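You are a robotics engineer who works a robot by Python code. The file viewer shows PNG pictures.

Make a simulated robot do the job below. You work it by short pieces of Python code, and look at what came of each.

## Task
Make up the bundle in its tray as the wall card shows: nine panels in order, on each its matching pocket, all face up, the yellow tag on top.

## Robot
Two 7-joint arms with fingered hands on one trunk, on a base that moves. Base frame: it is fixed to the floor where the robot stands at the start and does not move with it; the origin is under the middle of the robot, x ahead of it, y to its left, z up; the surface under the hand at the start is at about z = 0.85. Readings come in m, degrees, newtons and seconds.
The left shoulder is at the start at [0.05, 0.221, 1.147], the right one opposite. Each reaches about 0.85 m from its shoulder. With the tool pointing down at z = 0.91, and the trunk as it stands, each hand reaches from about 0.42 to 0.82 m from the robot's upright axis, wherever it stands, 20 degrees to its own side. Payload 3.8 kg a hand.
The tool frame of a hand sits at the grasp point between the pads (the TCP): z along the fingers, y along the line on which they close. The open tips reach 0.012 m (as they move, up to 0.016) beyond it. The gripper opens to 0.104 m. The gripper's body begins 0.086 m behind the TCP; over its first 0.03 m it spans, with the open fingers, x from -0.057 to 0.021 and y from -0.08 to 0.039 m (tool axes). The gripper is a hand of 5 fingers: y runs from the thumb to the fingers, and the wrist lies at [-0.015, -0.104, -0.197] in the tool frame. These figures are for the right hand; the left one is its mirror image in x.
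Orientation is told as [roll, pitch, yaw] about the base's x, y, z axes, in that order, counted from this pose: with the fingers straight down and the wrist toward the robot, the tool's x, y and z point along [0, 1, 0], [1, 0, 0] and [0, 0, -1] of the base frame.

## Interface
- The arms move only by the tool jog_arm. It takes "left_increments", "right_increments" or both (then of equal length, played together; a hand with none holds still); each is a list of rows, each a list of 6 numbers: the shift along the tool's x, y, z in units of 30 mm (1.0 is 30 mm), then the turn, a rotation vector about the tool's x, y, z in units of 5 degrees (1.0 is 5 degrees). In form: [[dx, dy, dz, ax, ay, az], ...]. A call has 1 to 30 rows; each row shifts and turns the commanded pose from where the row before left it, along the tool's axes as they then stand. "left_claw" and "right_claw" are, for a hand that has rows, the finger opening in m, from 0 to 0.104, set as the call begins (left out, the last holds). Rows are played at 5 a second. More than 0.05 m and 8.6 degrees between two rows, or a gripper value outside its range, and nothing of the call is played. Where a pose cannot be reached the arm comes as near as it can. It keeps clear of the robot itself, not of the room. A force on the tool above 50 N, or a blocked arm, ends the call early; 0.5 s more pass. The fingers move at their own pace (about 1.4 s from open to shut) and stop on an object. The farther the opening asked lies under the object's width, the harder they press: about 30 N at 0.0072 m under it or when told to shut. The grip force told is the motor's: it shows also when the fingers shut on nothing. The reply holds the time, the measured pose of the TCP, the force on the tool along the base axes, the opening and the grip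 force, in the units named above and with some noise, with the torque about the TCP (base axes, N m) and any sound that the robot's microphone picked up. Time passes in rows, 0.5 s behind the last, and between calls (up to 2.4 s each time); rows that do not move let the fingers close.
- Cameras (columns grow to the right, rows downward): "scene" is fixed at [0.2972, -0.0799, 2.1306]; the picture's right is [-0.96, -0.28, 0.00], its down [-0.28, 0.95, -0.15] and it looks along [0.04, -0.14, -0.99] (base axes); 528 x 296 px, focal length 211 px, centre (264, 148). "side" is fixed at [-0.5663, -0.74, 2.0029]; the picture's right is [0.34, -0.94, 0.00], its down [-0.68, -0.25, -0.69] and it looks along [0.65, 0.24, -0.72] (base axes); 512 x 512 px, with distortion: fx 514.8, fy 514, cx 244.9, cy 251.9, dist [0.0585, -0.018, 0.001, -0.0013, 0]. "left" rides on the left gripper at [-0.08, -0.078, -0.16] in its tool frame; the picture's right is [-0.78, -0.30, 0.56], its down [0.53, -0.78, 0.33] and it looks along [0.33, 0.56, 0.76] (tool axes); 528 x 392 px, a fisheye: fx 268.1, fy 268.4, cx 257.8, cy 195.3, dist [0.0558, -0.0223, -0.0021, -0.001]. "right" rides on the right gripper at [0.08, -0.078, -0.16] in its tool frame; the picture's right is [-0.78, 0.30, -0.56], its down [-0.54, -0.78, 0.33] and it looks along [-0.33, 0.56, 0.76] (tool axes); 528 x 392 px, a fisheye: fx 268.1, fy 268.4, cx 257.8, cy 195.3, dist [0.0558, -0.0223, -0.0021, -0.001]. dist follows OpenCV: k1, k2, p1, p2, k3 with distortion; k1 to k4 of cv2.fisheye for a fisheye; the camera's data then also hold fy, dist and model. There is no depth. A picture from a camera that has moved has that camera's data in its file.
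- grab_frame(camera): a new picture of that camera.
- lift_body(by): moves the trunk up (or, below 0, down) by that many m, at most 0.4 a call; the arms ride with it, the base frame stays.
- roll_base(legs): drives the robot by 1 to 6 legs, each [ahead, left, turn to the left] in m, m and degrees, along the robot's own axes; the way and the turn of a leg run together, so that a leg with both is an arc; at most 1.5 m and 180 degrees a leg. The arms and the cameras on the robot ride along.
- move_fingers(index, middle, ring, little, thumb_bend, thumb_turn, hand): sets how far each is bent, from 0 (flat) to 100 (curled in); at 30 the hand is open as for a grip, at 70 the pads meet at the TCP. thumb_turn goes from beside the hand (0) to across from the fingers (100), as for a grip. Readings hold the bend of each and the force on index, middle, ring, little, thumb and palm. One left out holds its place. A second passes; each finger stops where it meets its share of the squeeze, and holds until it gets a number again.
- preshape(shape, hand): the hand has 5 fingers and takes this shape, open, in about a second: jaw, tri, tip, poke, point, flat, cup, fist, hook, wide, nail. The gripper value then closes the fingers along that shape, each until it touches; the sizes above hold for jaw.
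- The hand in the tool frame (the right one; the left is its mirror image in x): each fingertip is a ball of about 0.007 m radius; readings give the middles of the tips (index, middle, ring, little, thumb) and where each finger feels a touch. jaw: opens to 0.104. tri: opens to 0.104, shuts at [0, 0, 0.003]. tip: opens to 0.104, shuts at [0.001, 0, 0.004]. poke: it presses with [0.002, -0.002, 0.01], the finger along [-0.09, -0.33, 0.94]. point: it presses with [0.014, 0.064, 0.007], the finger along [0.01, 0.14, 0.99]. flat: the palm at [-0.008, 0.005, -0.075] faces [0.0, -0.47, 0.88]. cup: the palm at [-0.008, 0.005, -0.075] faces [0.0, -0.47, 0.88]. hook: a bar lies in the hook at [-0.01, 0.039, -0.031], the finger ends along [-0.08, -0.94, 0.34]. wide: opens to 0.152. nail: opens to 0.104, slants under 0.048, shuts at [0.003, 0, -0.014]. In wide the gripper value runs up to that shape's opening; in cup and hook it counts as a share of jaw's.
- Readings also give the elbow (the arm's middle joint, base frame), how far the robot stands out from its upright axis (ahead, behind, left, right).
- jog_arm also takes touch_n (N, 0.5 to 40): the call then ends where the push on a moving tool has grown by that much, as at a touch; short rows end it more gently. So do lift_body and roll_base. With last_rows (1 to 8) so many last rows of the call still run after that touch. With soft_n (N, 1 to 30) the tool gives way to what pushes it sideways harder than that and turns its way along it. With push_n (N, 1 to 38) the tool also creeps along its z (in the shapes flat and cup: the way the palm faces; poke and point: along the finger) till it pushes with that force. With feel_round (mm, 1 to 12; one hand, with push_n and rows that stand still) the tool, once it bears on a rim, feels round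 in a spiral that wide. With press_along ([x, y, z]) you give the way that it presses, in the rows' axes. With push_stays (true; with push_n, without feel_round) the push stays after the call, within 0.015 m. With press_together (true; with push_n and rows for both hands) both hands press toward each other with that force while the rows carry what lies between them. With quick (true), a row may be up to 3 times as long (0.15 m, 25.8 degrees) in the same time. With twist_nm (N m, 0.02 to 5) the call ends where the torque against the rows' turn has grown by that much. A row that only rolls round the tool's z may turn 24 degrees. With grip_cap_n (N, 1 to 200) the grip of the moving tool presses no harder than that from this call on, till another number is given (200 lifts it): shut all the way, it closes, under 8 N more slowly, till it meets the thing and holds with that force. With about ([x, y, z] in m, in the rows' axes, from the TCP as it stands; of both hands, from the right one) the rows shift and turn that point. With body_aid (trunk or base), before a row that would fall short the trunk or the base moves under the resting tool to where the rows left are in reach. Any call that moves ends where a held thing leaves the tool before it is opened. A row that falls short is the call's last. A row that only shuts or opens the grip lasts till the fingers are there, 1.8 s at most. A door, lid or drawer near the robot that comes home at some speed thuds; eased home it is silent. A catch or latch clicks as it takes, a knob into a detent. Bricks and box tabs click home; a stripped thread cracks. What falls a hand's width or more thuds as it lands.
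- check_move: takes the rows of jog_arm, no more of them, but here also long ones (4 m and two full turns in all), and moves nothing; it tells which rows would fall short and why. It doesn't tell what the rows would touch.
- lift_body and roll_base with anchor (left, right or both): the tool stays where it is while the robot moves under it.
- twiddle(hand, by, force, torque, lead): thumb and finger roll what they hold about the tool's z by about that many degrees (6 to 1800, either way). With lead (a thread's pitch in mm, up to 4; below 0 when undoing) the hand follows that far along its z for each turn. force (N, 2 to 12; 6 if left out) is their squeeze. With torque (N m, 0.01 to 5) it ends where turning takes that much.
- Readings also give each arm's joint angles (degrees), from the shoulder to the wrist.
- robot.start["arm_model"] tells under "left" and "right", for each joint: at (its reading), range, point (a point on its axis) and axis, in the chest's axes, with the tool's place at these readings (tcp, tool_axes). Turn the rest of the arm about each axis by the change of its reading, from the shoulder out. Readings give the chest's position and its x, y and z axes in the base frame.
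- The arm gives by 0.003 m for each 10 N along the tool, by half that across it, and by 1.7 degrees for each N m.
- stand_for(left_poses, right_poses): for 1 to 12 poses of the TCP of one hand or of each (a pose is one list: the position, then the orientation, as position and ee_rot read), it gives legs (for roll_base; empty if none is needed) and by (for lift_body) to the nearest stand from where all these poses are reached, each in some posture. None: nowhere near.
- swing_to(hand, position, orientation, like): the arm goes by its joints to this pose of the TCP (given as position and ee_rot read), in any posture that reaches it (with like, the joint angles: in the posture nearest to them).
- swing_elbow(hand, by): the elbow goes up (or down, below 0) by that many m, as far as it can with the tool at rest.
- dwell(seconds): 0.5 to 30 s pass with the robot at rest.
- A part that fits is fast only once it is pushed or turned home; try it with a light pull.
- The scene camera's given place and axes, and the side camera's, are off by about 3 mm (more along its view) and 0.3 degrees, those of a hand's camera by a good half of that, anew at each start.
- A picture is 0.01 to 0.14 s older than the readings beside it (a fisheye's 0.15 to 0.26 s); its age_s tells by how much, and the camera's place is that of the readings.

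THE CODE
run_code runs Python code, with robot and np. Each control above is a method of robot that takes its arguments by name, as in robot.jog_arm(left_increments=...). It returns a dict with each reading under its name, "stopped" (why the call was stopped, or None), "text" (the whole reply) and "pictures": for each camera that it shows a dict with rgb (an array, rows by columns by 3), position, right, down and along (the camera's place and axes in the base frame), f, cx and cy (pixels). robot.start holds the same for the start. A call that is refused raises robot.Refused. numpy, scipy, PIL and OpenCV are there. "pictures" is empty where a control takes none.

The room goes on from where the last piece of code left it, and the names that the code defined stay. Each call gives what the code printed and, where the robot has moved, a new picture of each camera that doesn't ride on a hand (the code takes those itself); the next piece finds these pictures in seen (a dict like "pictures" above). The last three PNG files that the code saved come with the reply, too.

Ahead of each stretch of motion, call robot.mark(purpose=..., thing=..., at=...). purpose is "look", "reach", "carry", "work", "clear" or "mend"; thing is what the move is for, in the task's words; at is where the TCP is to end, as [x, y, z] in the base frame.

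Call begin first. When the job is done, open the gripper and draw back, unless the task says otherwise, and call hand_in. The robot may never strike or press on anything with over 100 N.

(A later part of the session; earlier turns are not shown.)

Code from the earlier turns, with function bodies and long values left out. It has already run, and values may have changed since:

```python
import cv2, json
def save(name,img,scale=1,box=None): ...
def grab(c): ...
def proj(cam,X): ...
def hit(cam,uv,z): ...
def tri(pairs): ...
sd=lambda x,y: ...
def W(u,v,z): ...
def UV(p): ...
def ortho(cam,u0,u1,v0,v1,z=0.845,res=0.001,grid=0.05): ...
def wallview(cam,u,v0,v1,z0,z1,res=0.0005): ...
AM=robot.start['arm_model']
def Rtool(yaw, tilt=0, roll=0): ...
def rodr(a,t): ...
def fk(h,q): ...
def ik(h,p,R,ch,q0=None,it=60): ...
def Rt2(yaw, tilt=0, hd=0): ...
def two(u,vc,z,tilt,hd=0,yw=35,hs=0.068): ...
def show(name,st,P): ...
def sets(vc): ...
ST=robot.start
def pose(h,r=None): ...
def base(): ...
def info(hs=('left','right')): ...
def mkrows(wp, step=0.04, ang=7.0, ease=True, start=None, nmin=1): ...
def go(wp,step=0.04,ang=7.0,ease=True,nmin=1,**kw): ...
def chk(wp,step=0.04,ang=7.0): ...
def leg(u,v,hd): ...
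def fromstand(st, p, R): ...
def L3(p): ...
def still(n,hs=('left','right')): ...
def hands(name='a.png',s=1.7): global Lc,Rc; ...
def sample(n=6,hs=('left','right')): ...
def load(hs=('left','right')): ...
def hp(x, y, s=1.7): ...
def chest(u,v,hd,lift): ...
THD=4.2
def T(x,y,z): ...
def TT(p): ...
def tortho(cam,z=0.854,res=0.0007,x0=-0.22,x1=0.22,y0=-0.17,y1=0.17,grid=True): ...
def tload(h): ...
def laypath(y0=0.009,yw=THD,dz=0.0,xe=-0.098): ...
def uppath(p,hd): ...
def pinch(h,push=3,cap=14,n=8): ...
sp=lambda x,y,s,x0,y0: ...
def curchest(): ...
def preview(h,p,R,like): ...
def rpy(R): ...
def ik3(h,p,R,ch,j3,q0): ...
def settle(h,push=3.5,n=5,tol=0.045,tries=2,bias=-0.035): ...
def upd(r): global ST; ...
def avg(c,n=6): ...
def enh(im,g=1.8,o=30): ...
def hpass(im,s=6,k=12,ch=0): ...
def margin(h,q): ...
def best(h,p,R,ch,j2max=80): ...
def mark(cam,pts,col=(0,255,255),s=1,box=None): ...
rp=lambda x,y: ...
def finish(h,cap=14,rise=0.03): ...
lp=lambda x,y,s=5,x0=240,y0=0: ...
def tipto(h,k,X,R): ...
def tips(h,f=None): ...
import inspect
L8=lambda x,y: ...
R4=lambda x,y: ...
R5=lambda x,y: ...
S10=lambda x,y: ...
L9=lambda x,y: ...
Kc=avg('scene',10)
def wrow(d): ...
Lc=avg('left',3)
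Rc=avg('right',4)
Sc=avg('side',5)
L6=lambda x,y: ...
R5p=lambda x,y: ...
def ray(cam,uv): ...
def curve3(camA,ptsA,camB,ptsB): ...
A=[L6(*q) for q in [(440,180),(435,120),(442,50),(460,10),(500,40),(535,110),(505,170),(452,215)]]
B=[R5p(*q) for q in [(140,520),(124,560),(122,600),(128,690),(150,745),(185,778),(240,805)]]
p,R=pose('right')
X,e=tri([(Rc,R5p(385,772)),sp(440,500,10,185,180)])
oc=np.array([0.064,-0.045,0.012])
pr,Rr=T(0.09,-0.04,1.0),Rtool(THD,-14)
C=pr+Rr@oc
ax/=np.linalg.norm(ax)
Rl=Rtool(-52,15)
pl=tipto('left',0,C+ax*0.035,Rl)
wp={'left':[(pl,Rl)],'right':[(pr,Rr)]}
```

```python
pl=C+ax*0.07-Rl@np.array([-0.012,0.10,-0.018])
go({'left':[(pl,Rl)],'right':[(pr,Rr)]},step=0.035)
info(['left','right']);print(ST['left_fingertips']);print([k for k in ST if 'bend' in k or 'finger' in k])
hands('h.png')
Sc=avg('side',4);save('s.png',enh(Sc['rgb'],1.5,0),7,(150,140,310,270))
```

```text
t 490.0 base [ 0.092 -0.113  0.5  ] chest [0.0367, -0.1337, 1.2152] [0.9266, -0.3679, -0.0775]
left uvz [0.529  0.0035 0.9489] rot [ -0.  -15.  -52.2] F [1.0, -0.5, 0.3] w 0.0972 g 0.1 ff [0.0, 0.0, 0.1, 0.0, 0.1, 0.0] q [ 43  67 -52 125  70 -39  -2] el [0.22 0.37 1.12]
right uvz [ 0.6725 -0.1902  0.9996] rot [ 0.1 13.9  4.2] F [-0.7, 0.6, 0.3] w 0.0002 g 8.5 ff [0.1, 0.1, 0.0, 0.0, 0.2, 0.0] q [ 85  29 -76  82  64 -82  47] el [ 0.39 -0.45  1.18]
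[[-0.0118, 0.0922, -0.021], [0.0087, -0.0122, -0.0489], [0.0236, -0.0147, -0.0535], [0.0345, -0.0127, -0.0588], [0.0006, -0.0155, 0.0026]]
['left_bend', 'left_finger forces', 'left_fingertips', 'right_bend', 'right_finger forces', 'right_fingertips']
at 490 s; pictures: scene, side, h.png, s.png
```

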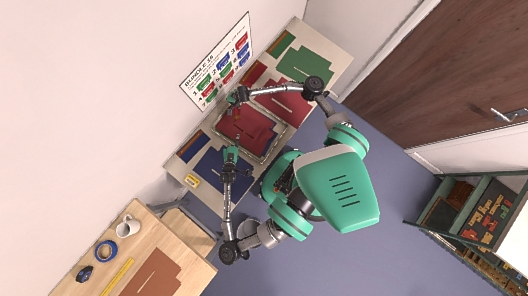

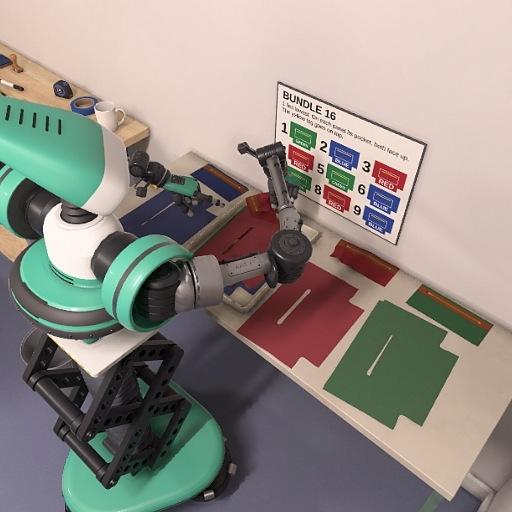

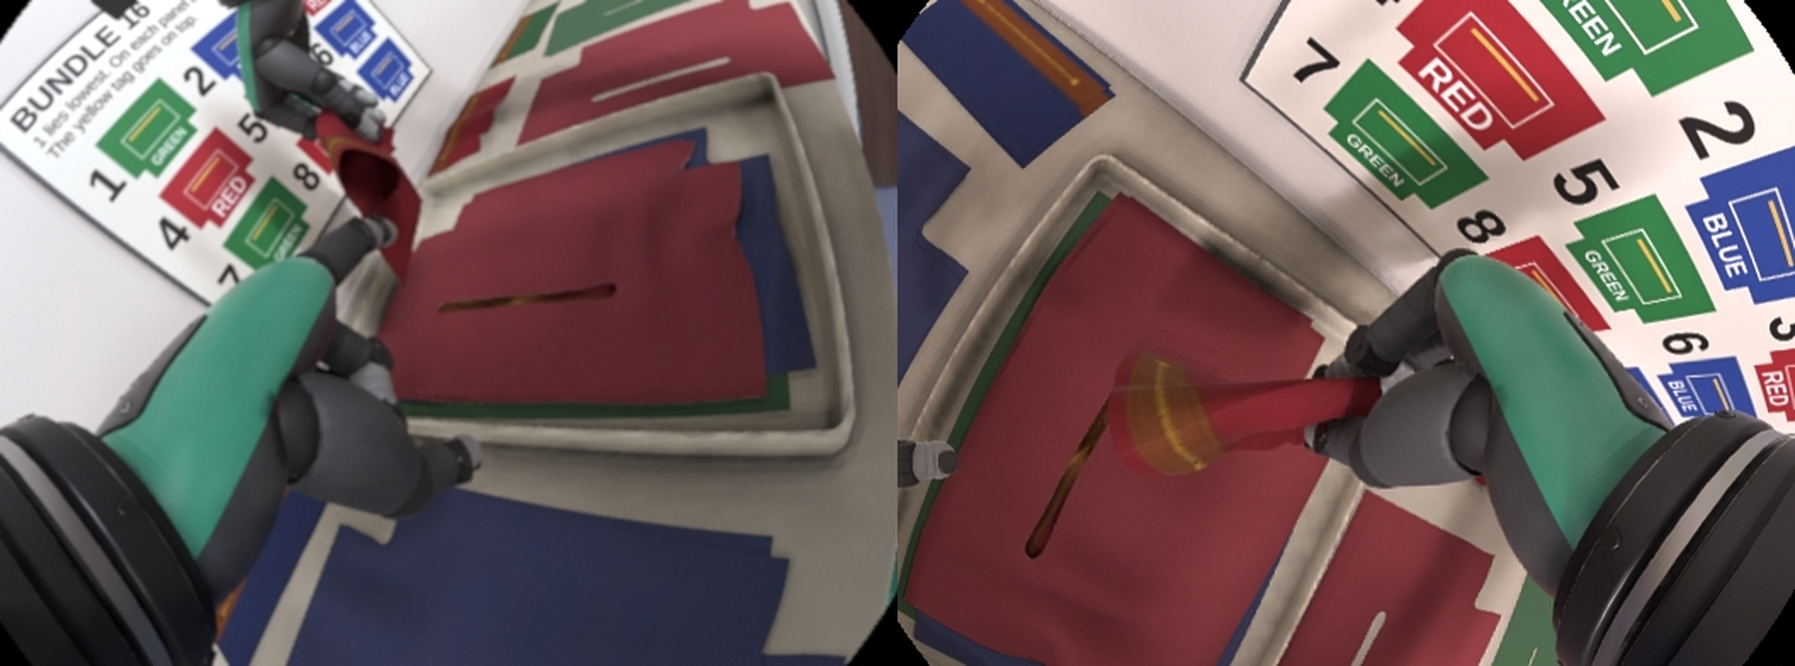

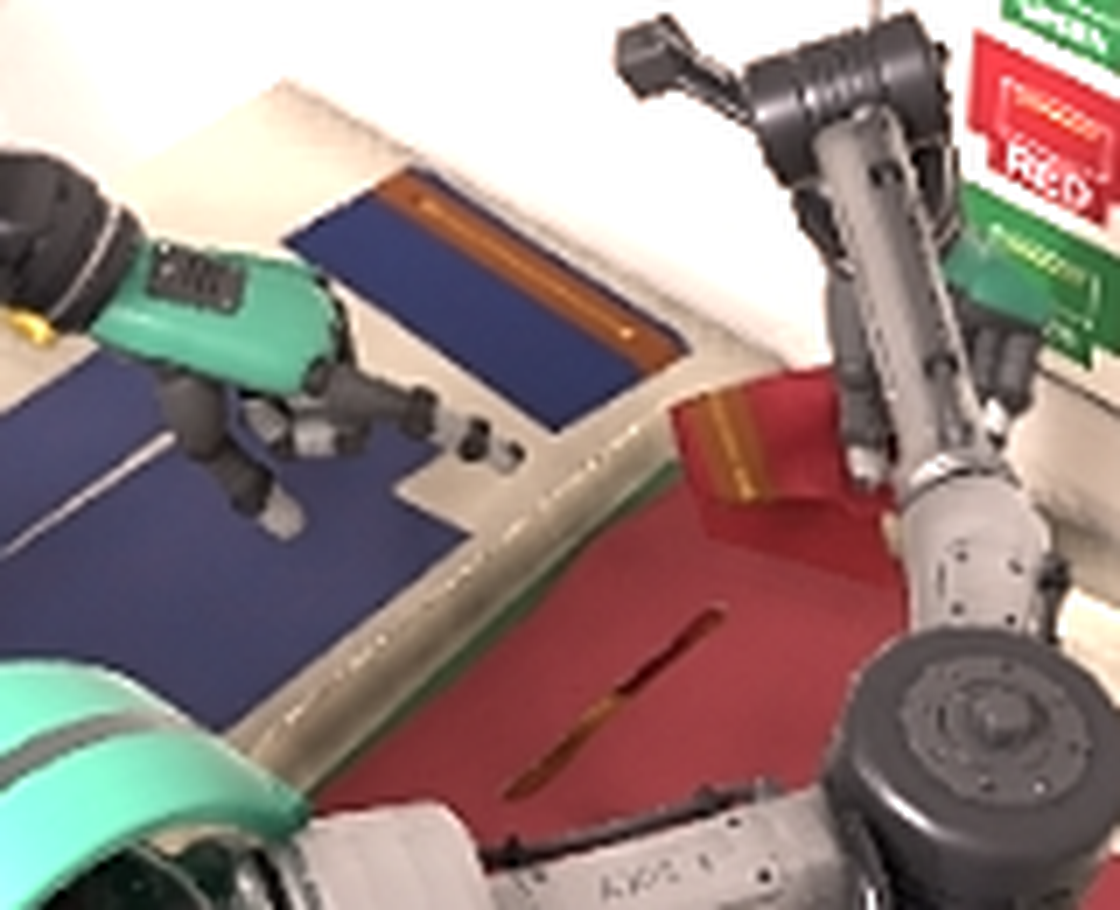

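```python
Lc=avg('left',8);Rc=avg('right',3)
print(tips('left',TT)[0])
im=Lc['rgb'].astype(float);im=(255*(im/255)**0.55).clip(0,255).astype(np.uint8)
pts=[C,C-ax*0.02]
for X in pts: print(proj(Lc,X))
save('l.png',im,12,(175,55,265,150))
```

```text
[-0.0027  0.0877  0.993 ]
[218.92378246 101.27002619]
[216.5555997   94.31981837]
at 490 s; pictures: l.png
```

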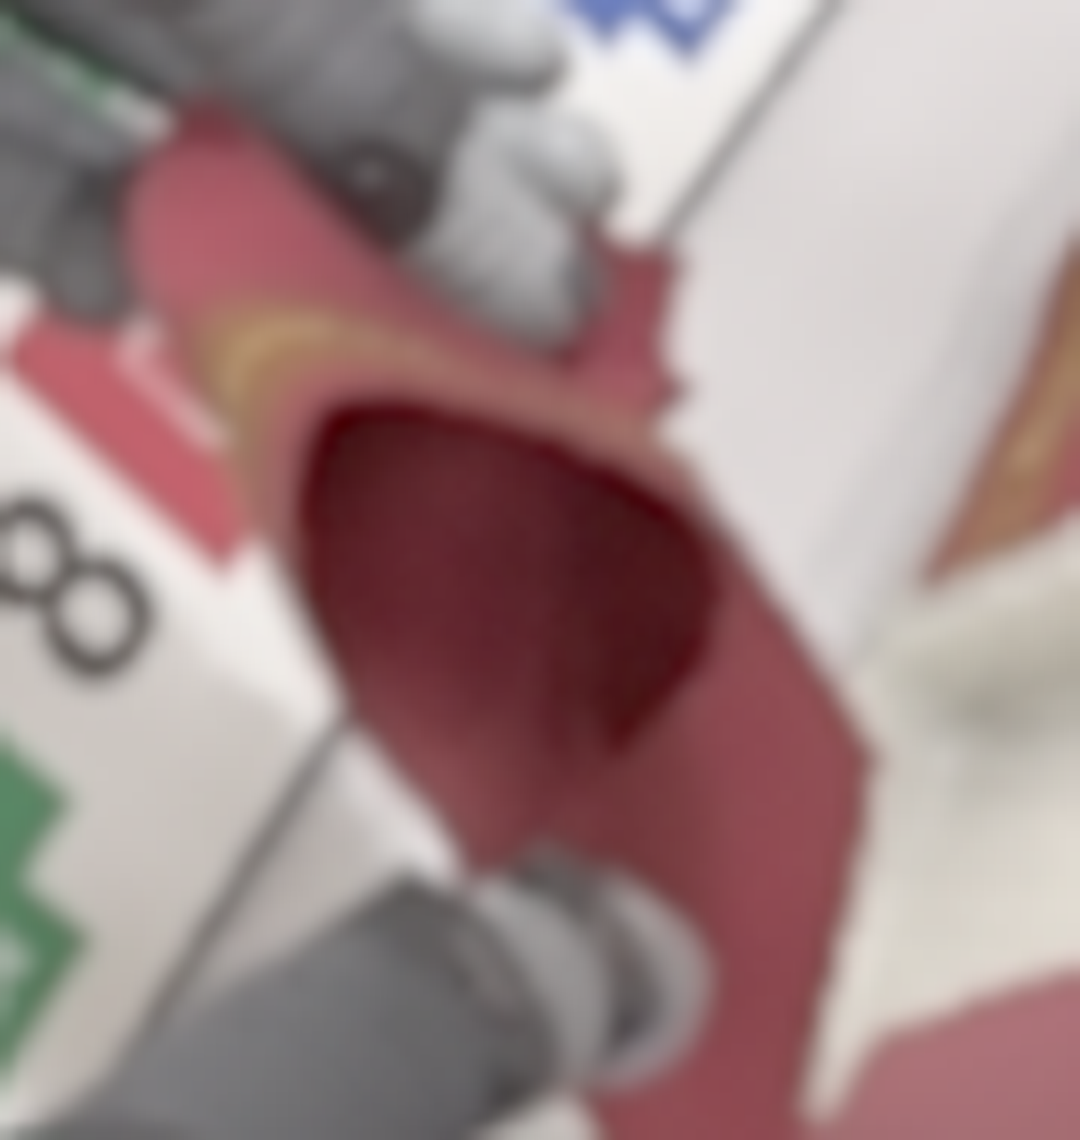

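```python
pl=tipto('left',0,C-ax*0.019,Rl)
pm=tipto('left',0,C+ax*0.025,Rl)
go({'left':[(pm,Rl),(pl,Rl)]},step=0.02)
print(tips('left',TT)[0],ST['left_finger forces'])
Lc=avg('left',3)
im=(255*(Lc['rgb']/255.)**0.65).clip(0,255).astype(np.uint8)
save('l1.png',im,5,(140,40,320,220))
go({'right':[(T(0.098,-0.04,1.03),Rr),(T(0.112,-0.04,1.062),Rr)]},step=0.012)
info(['left','right'])
Lc=avg('left',3);Rc=avg('right',3);Sc=avg('side',4)
im=(255*(Lc['rgb']/255.)**0.65).clip(0,255).astype(np.uint8)
save('l2.png',im,5,(100,0,320,200))
save('s.png',enh(Sc['rgb'],1.5,0),8,(190,130,320,250))
```

```text
[0.0553 0.0075 1.0014] [0.1, 0.0, 0.0, 0.1, 0.0, 0.1]
t 493.8 base [ 0.092 -0.113  0.5  ] chest [0.0368, -0.1337, 1.2154] [0.9266, -0.3679, -0.0774]
left uvz [ 0.592  -0.0723  0.9574] rot [  0.  -15.  -51.8] F [0.7, 0.0, -0.9] w 0.0972 g 0.0 ff [0.0, 0.0, 0.1, 0.0, 0.0, 0.0] q [ 52  46 -57 111  62 -48   3] el [0.3  0.31 1.08]
right uvz [ 0.6951 -0.1886  1.0625] rot [ 0.1 13.9  4.2] F [0.4, -0.1, 0.1] w 0.0002 g 9.1 ff [0.0, 0.1, 0.0, 0.0, 0.0, 0.0] q [ 91  25 -73  73  66 -87  42] el [ 0.41 -0.43  1.2 ]
at 494 s; pictures: scene, side, l1.png, l2.png, s.png
```

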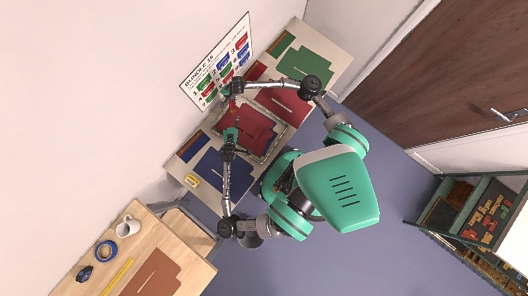

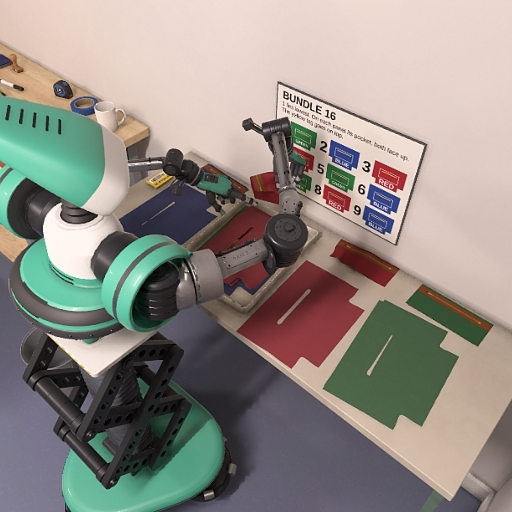

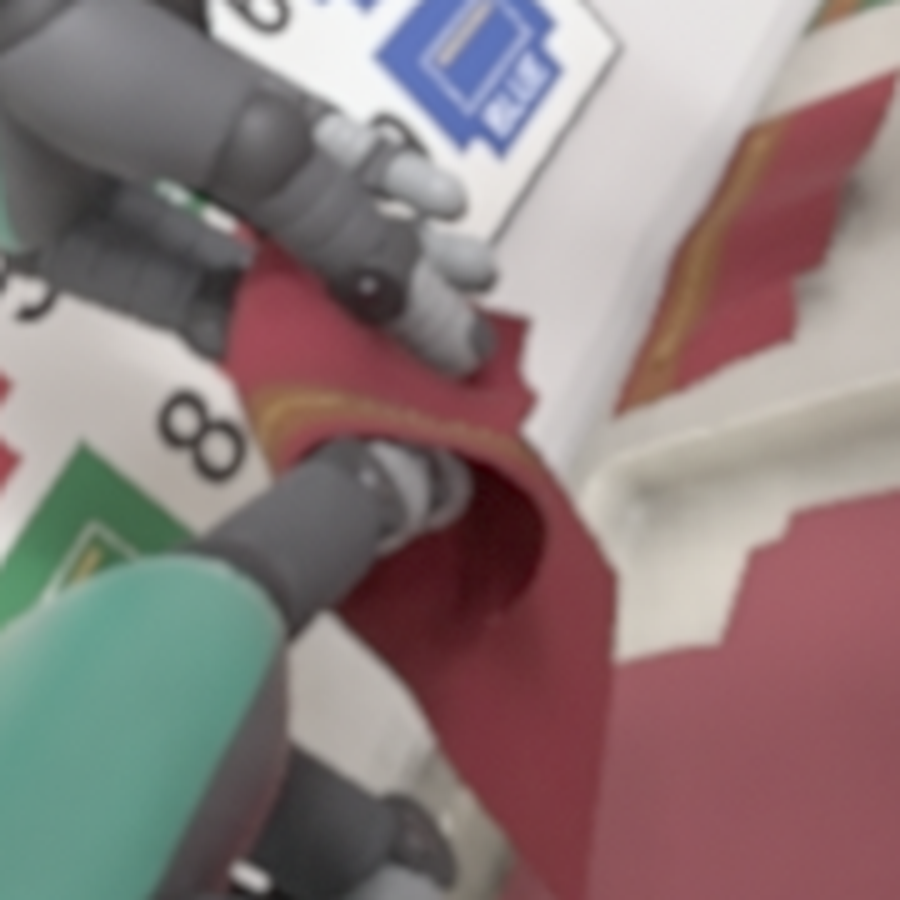

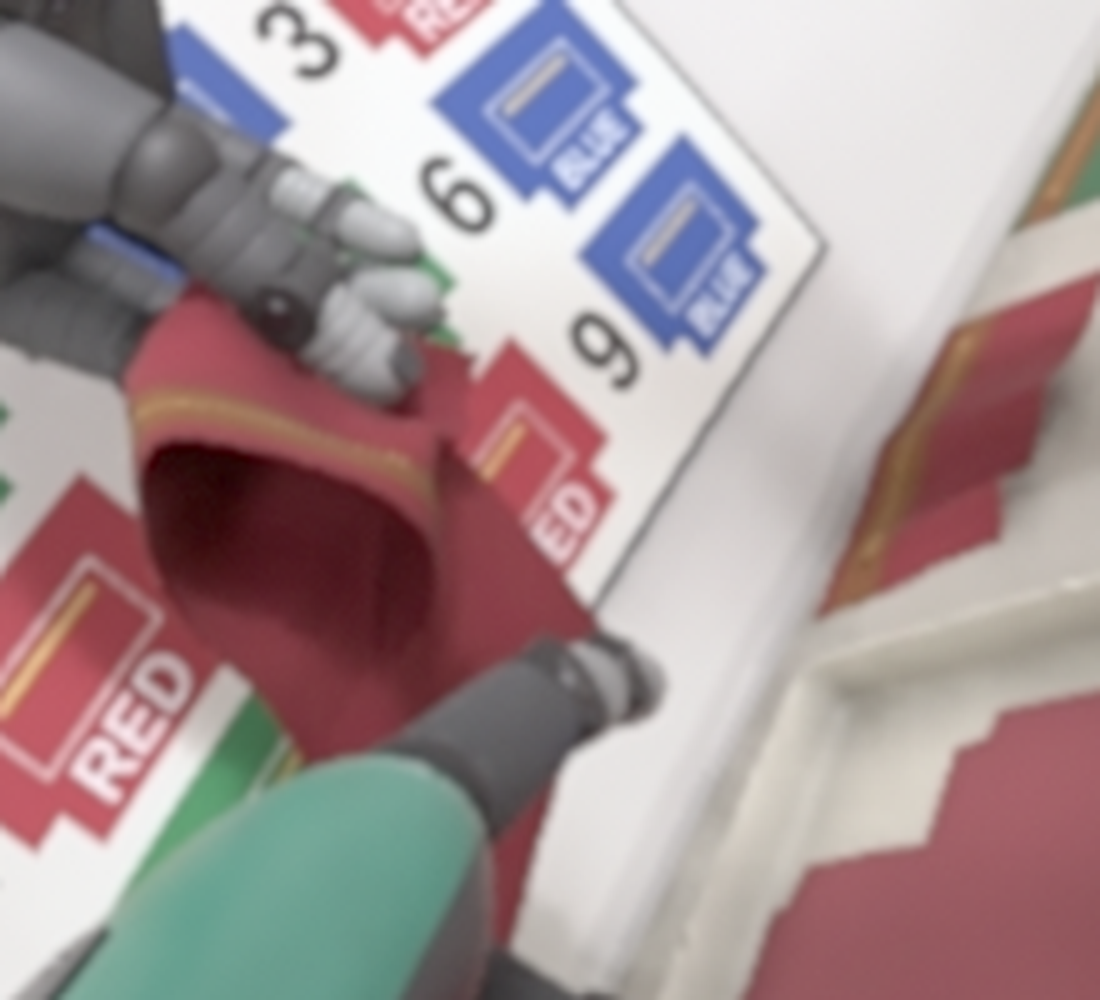

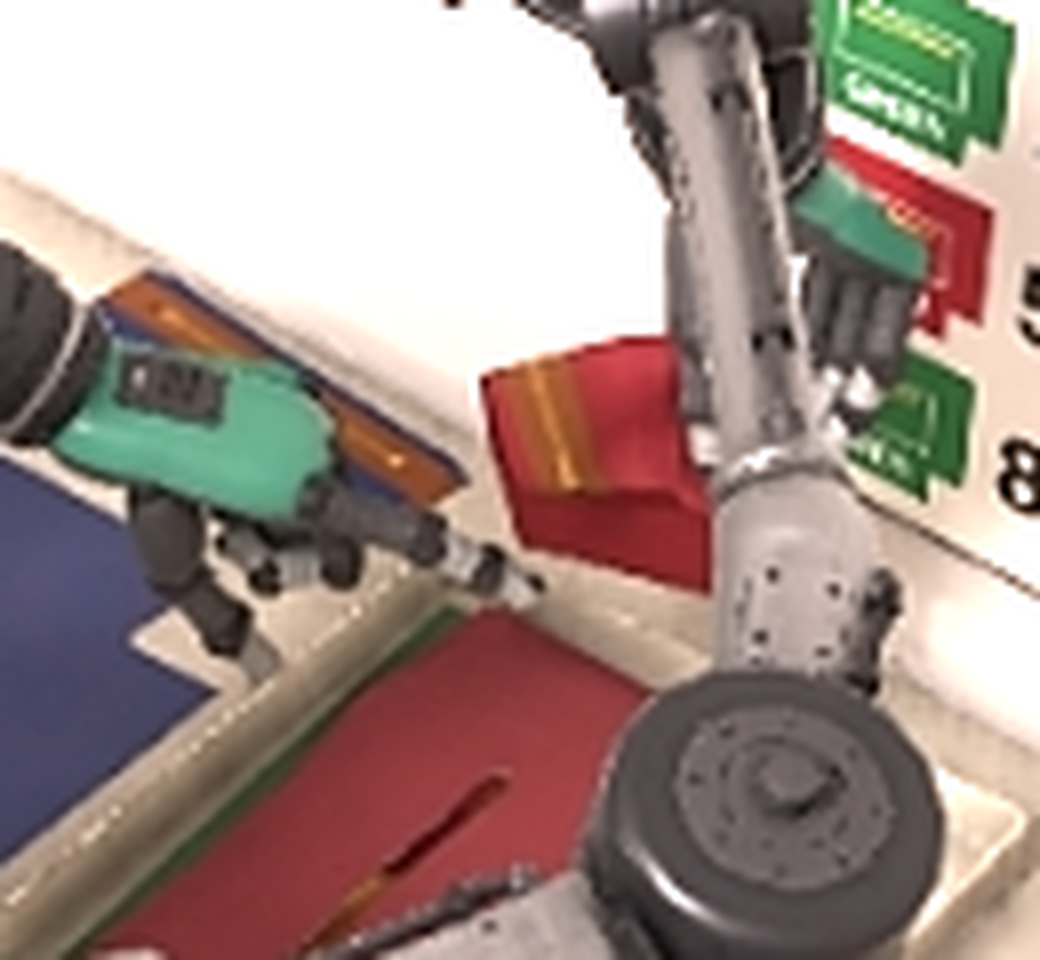

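```python
go({'right':[(T(0.052,-0.04,1.066),Rr)]},step=0.02)
Lc=avg('left',6);Rc=avg('right',3);Sc=avg('side',6)
im=(255*(Lc['rgb']/255.)**0.6).clip(0,255).astype(np.uint8)
save('l2.png',im,6,(110,0,310,180))
save('s.png',enh(Sc['rgb'],1.5,0),10,(200,150,310,240))
save('r.png',enh(Rc['rgb'],1.6,0),5,(60,120,300,340))
```

```text
at 495 s; pictures: scene, side, l2.png, s.png, r.png
```

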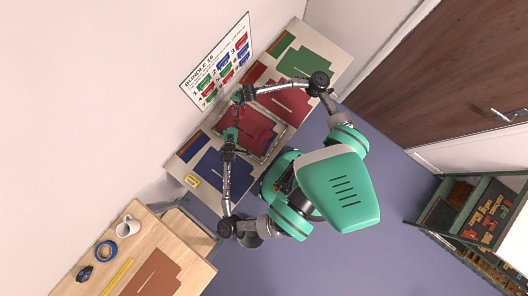

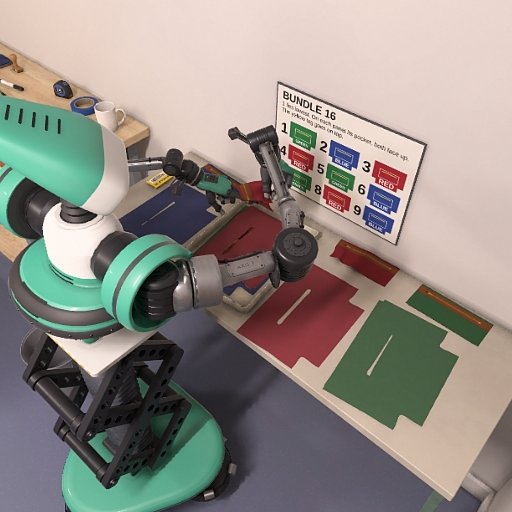

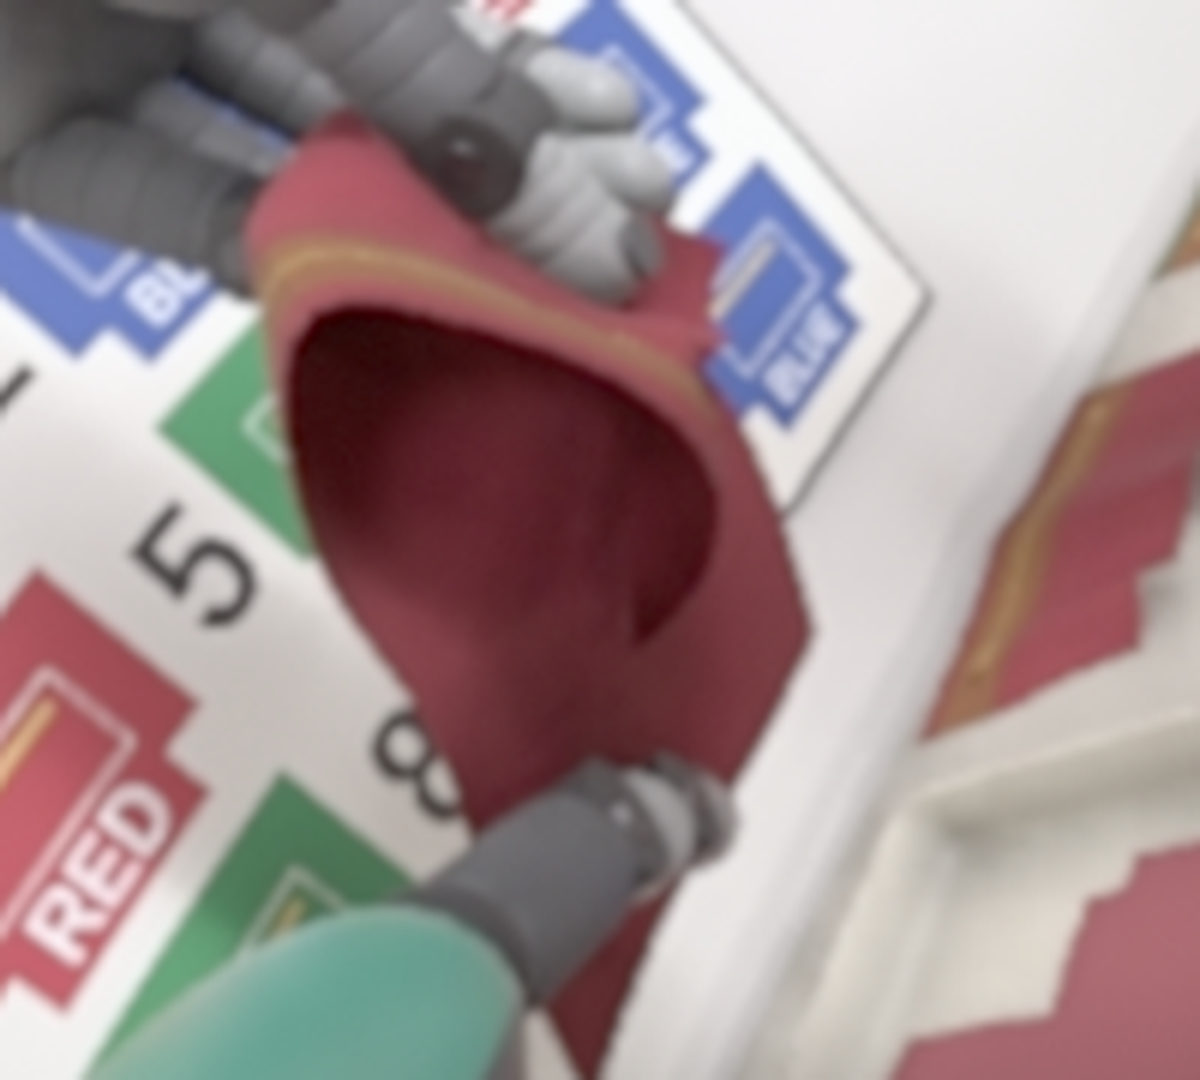

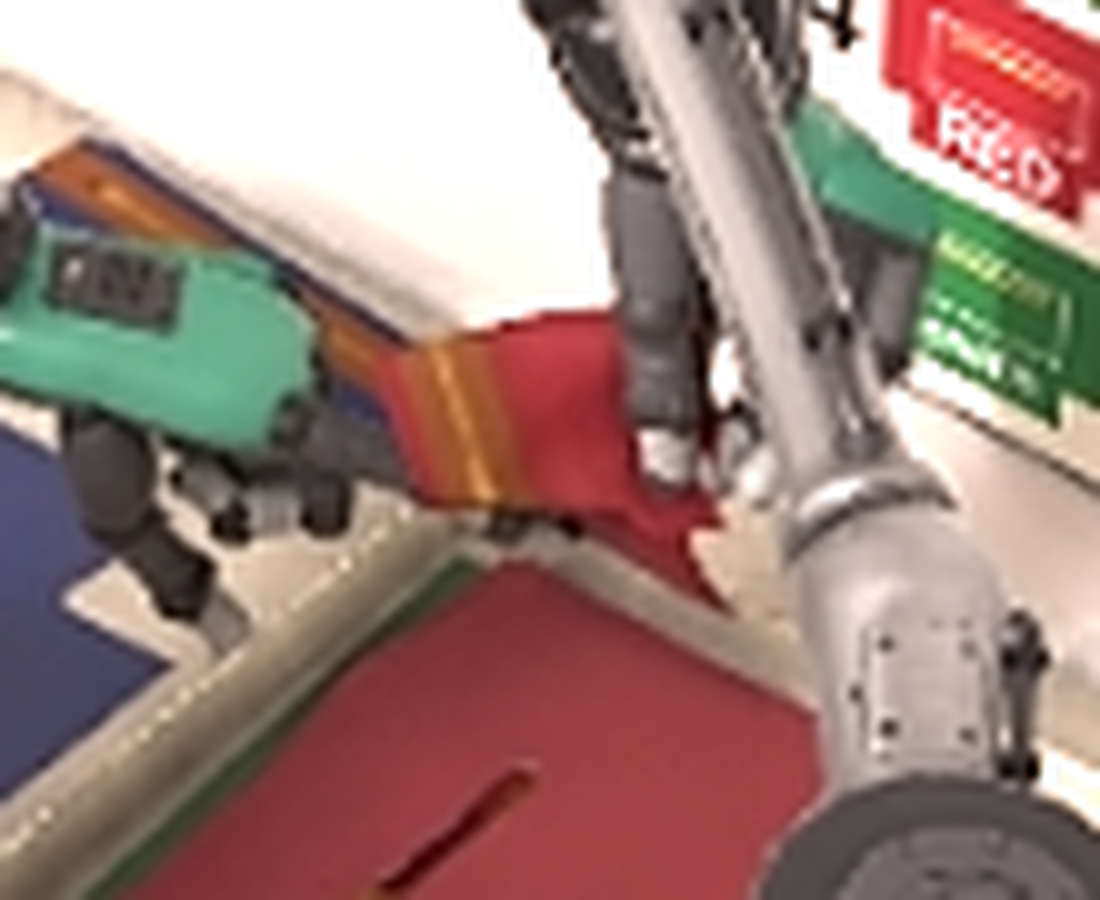

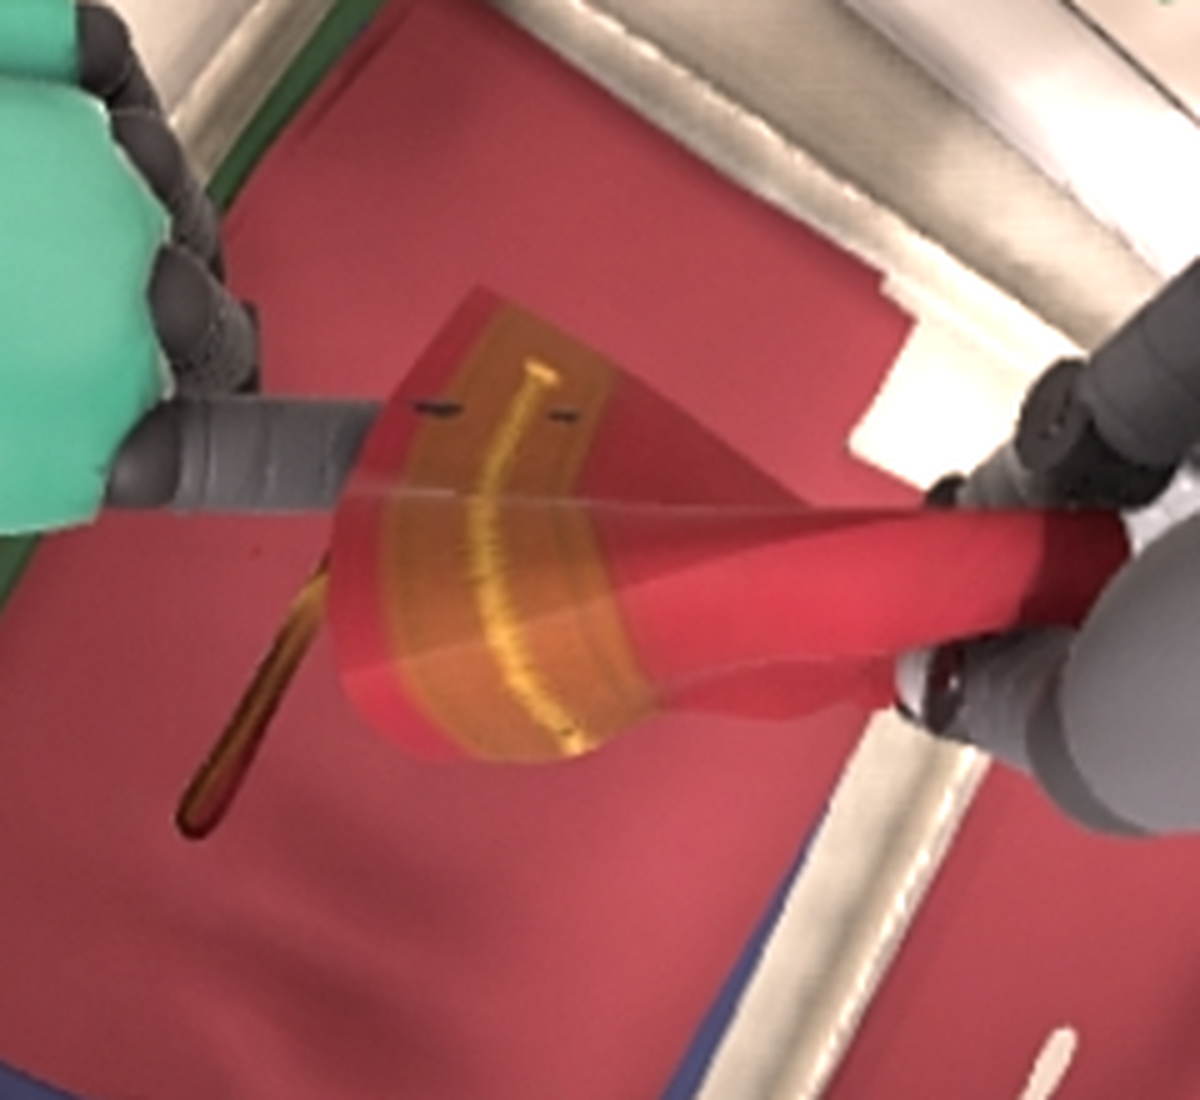

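```python
robot.mark(purpose='mend',thing='red pocket, laying its far half',at=[float(x) for x in T(0.028,-0.026,0.905)])
upd(robot.move_fingers(thumb_turn=15,thumb_bend=45,hand='left'))
tv=np.array([-0.0118,0.0922,-0.021])
Rl=Rtool(-72,3)
l1=T(0.015,0.085,0.995)-Rtool(-60,10)@tv
l2=T(-0.02,0.105,0.945)-Rl@tv
wp={'left':[(l1,Rtool(-60,10)),(l2,Rl),(l2,Rl),(l2,Rl)],
    'right':[(T(0.085,-0.04,1.05),Rtool(THD-4,-8)),(T(0.10,-0.032,0.975),Rtool(THD-15,10)),(T(0.07,-0.028,0.935),Rtool(THD-16,8)),(T(0.03,-0.026,0.908),Rtool(THD-16,0))]}
c=chk(wp,0.025)
```

```text
every row is in reach
left fingertips at the last pose, as now bent (base frame): [[0.492, -0.258, 0.945], [0.52, -0.154, 0.968], [0.535, -0.151, 0.972], [0.546, -0.154, 0.978], [0.472, -0.122, 0.92]]
right fingertips at the last pose, as now bent (base frame): [[0.504, -0.392, 0.905], [0.493, -0.409, 0.904], [0.481, -0.42, 0.909], [0.476, -0.433, 0.921], [0.491, -0.395, 0.905]]
at 497 s; pictures: scene, side
```

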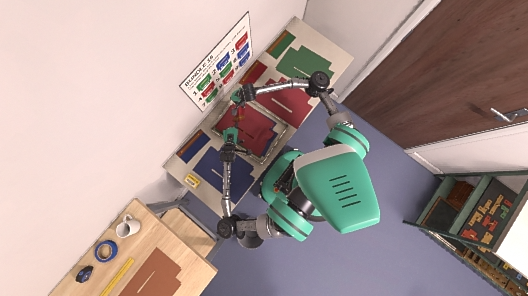

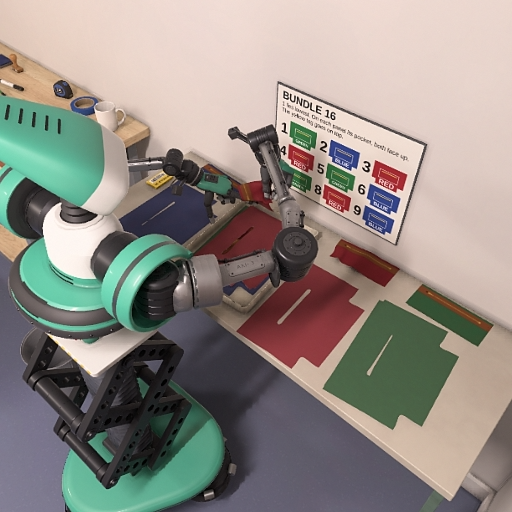

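```python
go(wp,step=0.025)
info(['left','right']);print(tips('left',TT),ST['left_fingertips'])
hands('h.png')
Sc=avg('side',4);save('s.png',enh(Sc['rgb'],1.5,0),7,(150,160,310,290))
save('a.png',np.hstack([enh(tortho(Lc,0.866),1.4,0),enh(tortho(Rc,0.866),1.4,0)]))
```

```text
t 499.8 base [ 0.092 -0.113  0.5  ] chest [0.0372, -0.1347, 1.2169] [0.9267, -0.3679, -0.0771]
left uvz [0.5345 0.038  0.9201] rot [  0.1  -3.  -72. ] F [0.2, 0.1, -0.3] w 0.1275 g 0.2 ff [0.0, 0.0, 0.0, 0.1, 0.1, 0.0] q [ 51  60 -56 110  91 -58 -36] el [0.25 0.35 1.11]
right uvz [ 0.6105 -0.1799  0.9087] rot [  0.   -0.1 -11.5] F [0.5, 0.4, 0.1] w 0.0002 g 9.6 ff [0.1, 0.0, 0.0, 0.0, 0.1, 0.1] q [ 75  35 -86 106  36 -83  85] el [ 0.37 -0.47  1.13]
[array([-0.0209,  0.1066,  0.9459]), array([-0.0263,  0.2141,  0.9683]), array([-0.0125,  0.2204,  0.9728]), array([-0.0015,  0.2213,  0.9782]), array([-0.1103,  0.2166,  0.9377])] [[-0.0118, 0.0922, -0.021], [0.0087, -0.0122, -0.0489], [0.0236, -0.0147, -0.0535], [0.0345, -0.0127, -0.0588], [-0.0724, -0.0362, -0.0196]]
at 500 s; pictures: scene, side, h.png, s.png, a.png
```

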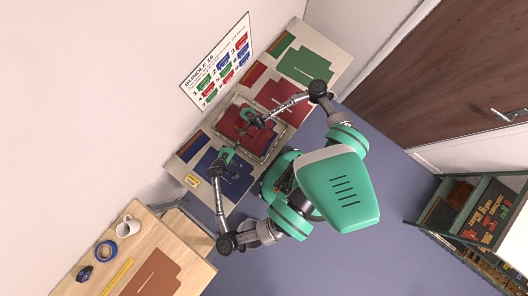

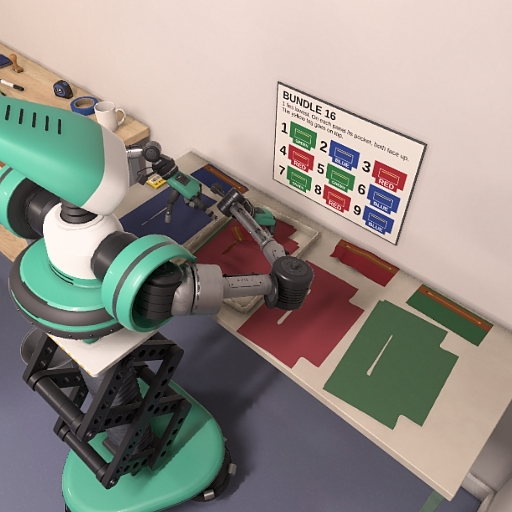

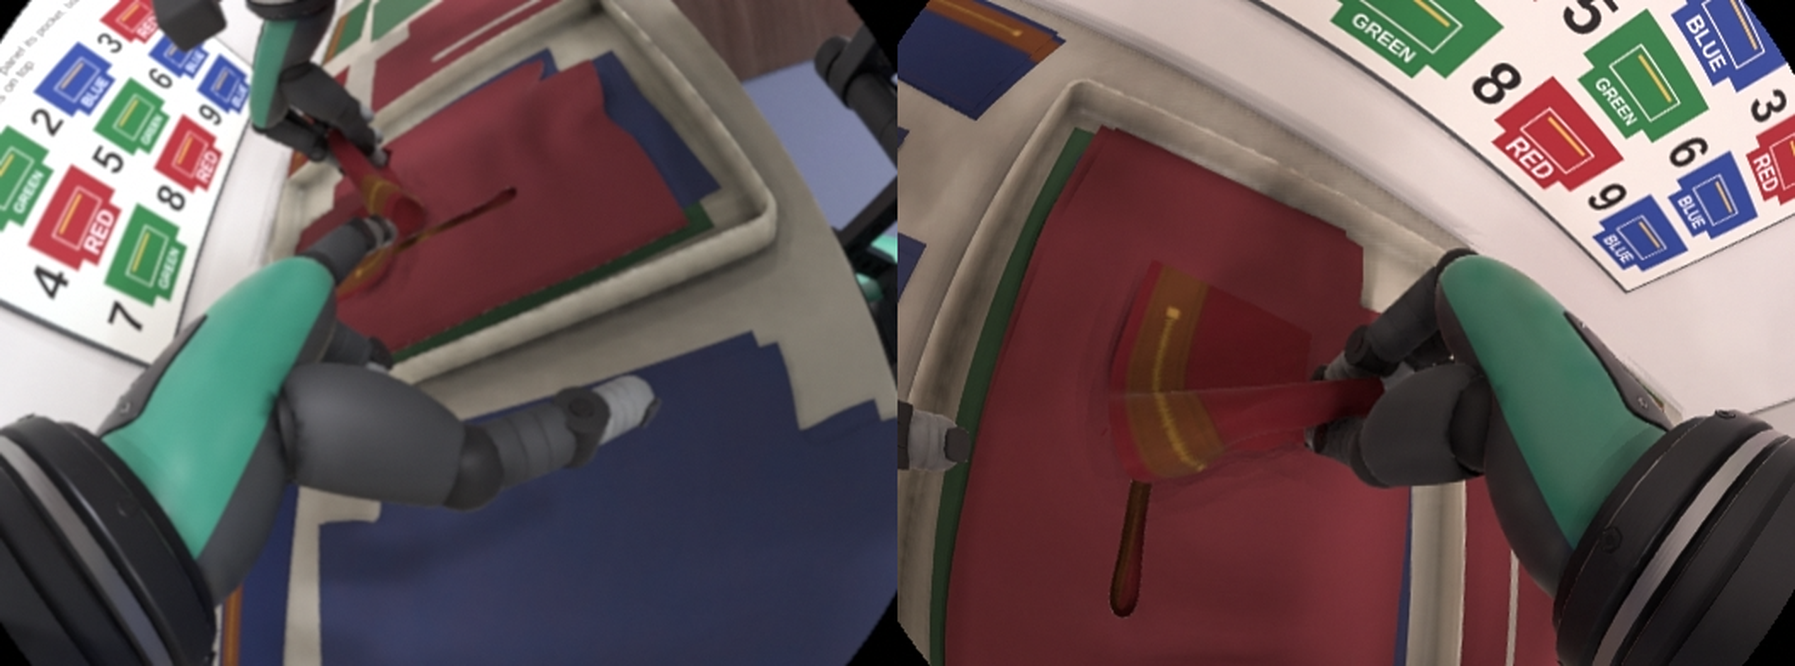

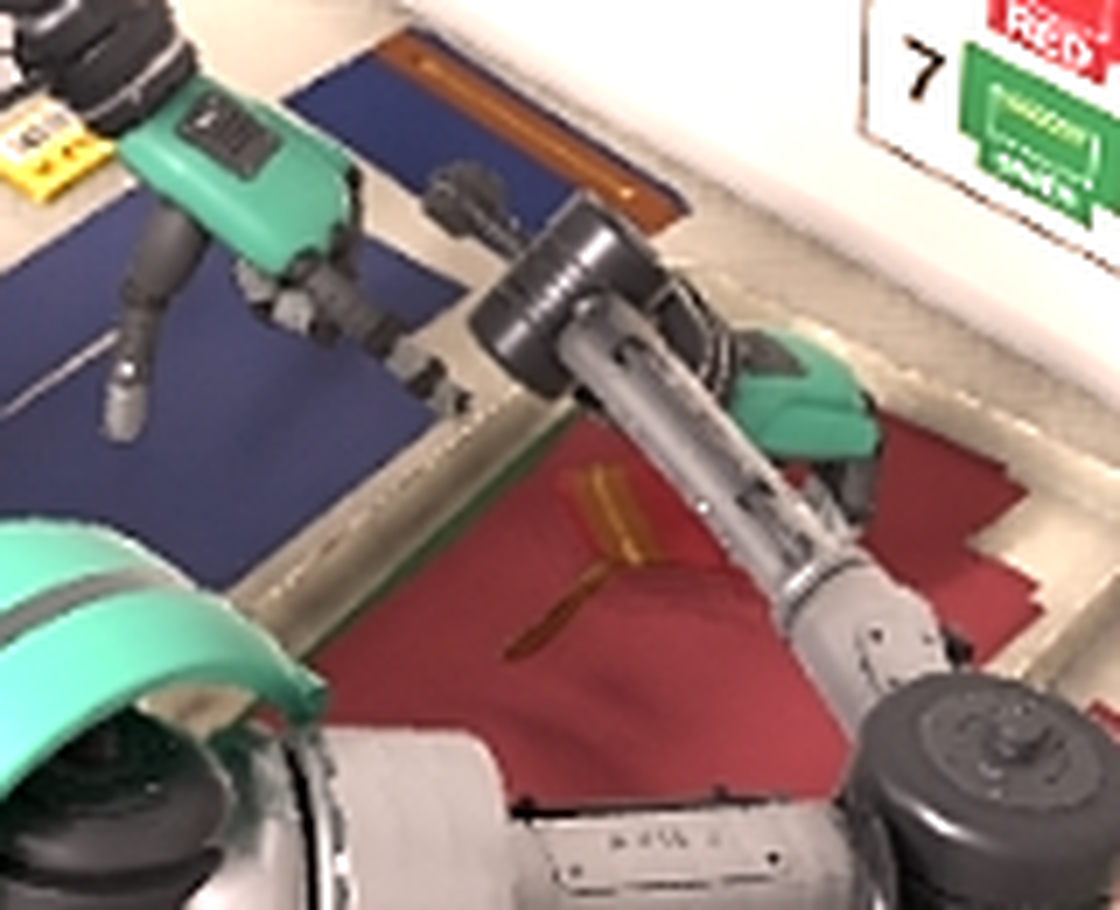

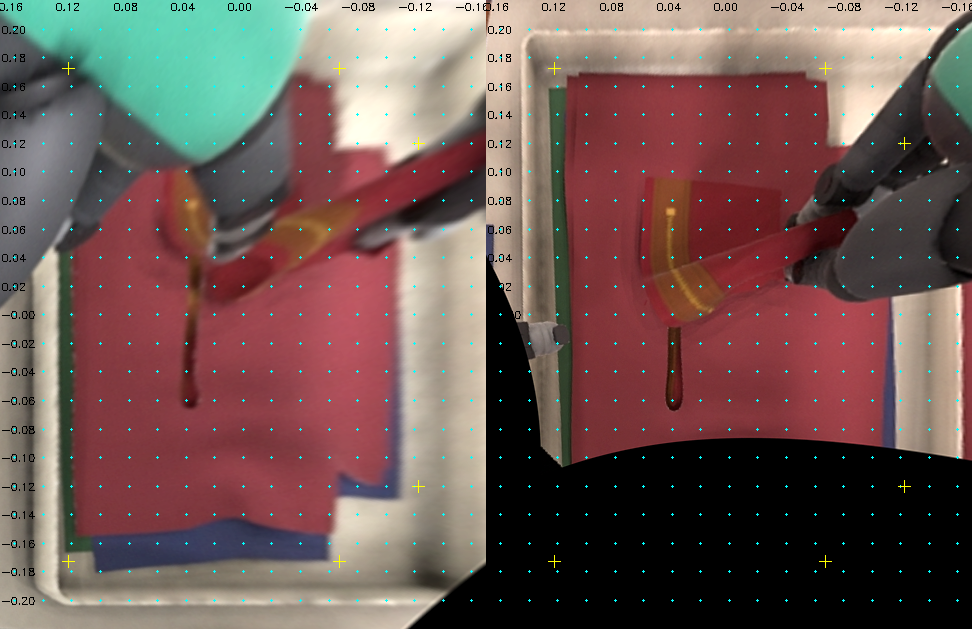

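```python
Rr=Rtool(THD-12,0);pr=T(0.05,-0.026,0.907)
go({'right':[(pr,Rr)]},step=0.012)
Lc=avg('left',6);Rc=avg('right',3)
im=(255*(Lc['rgb']/255.)**0.6).clip(0,255).astype(np.uint8)
p,R=pose('right');C=p+R@oc;print(TT(C),proj(Lc,C),proj(Rc,C))
save('l.png',im,12,(185,75,275,165))
save('r.png',enh(Rc['rgb'],1.6,0),5,(60,120,300,340))
save('a.png',np.hstack([enh(tortho(Lc,0.866),1.4,0),enh(tortho(Rc,0.866),1.4,0)]))
```

```text
[0.02068811 0.0457599  0.89466688] [228.58357168 136.33898786] [139.14322871 261.53267622]
at 501 s; pictures: scene, side, l.png, r.png, a.png
```

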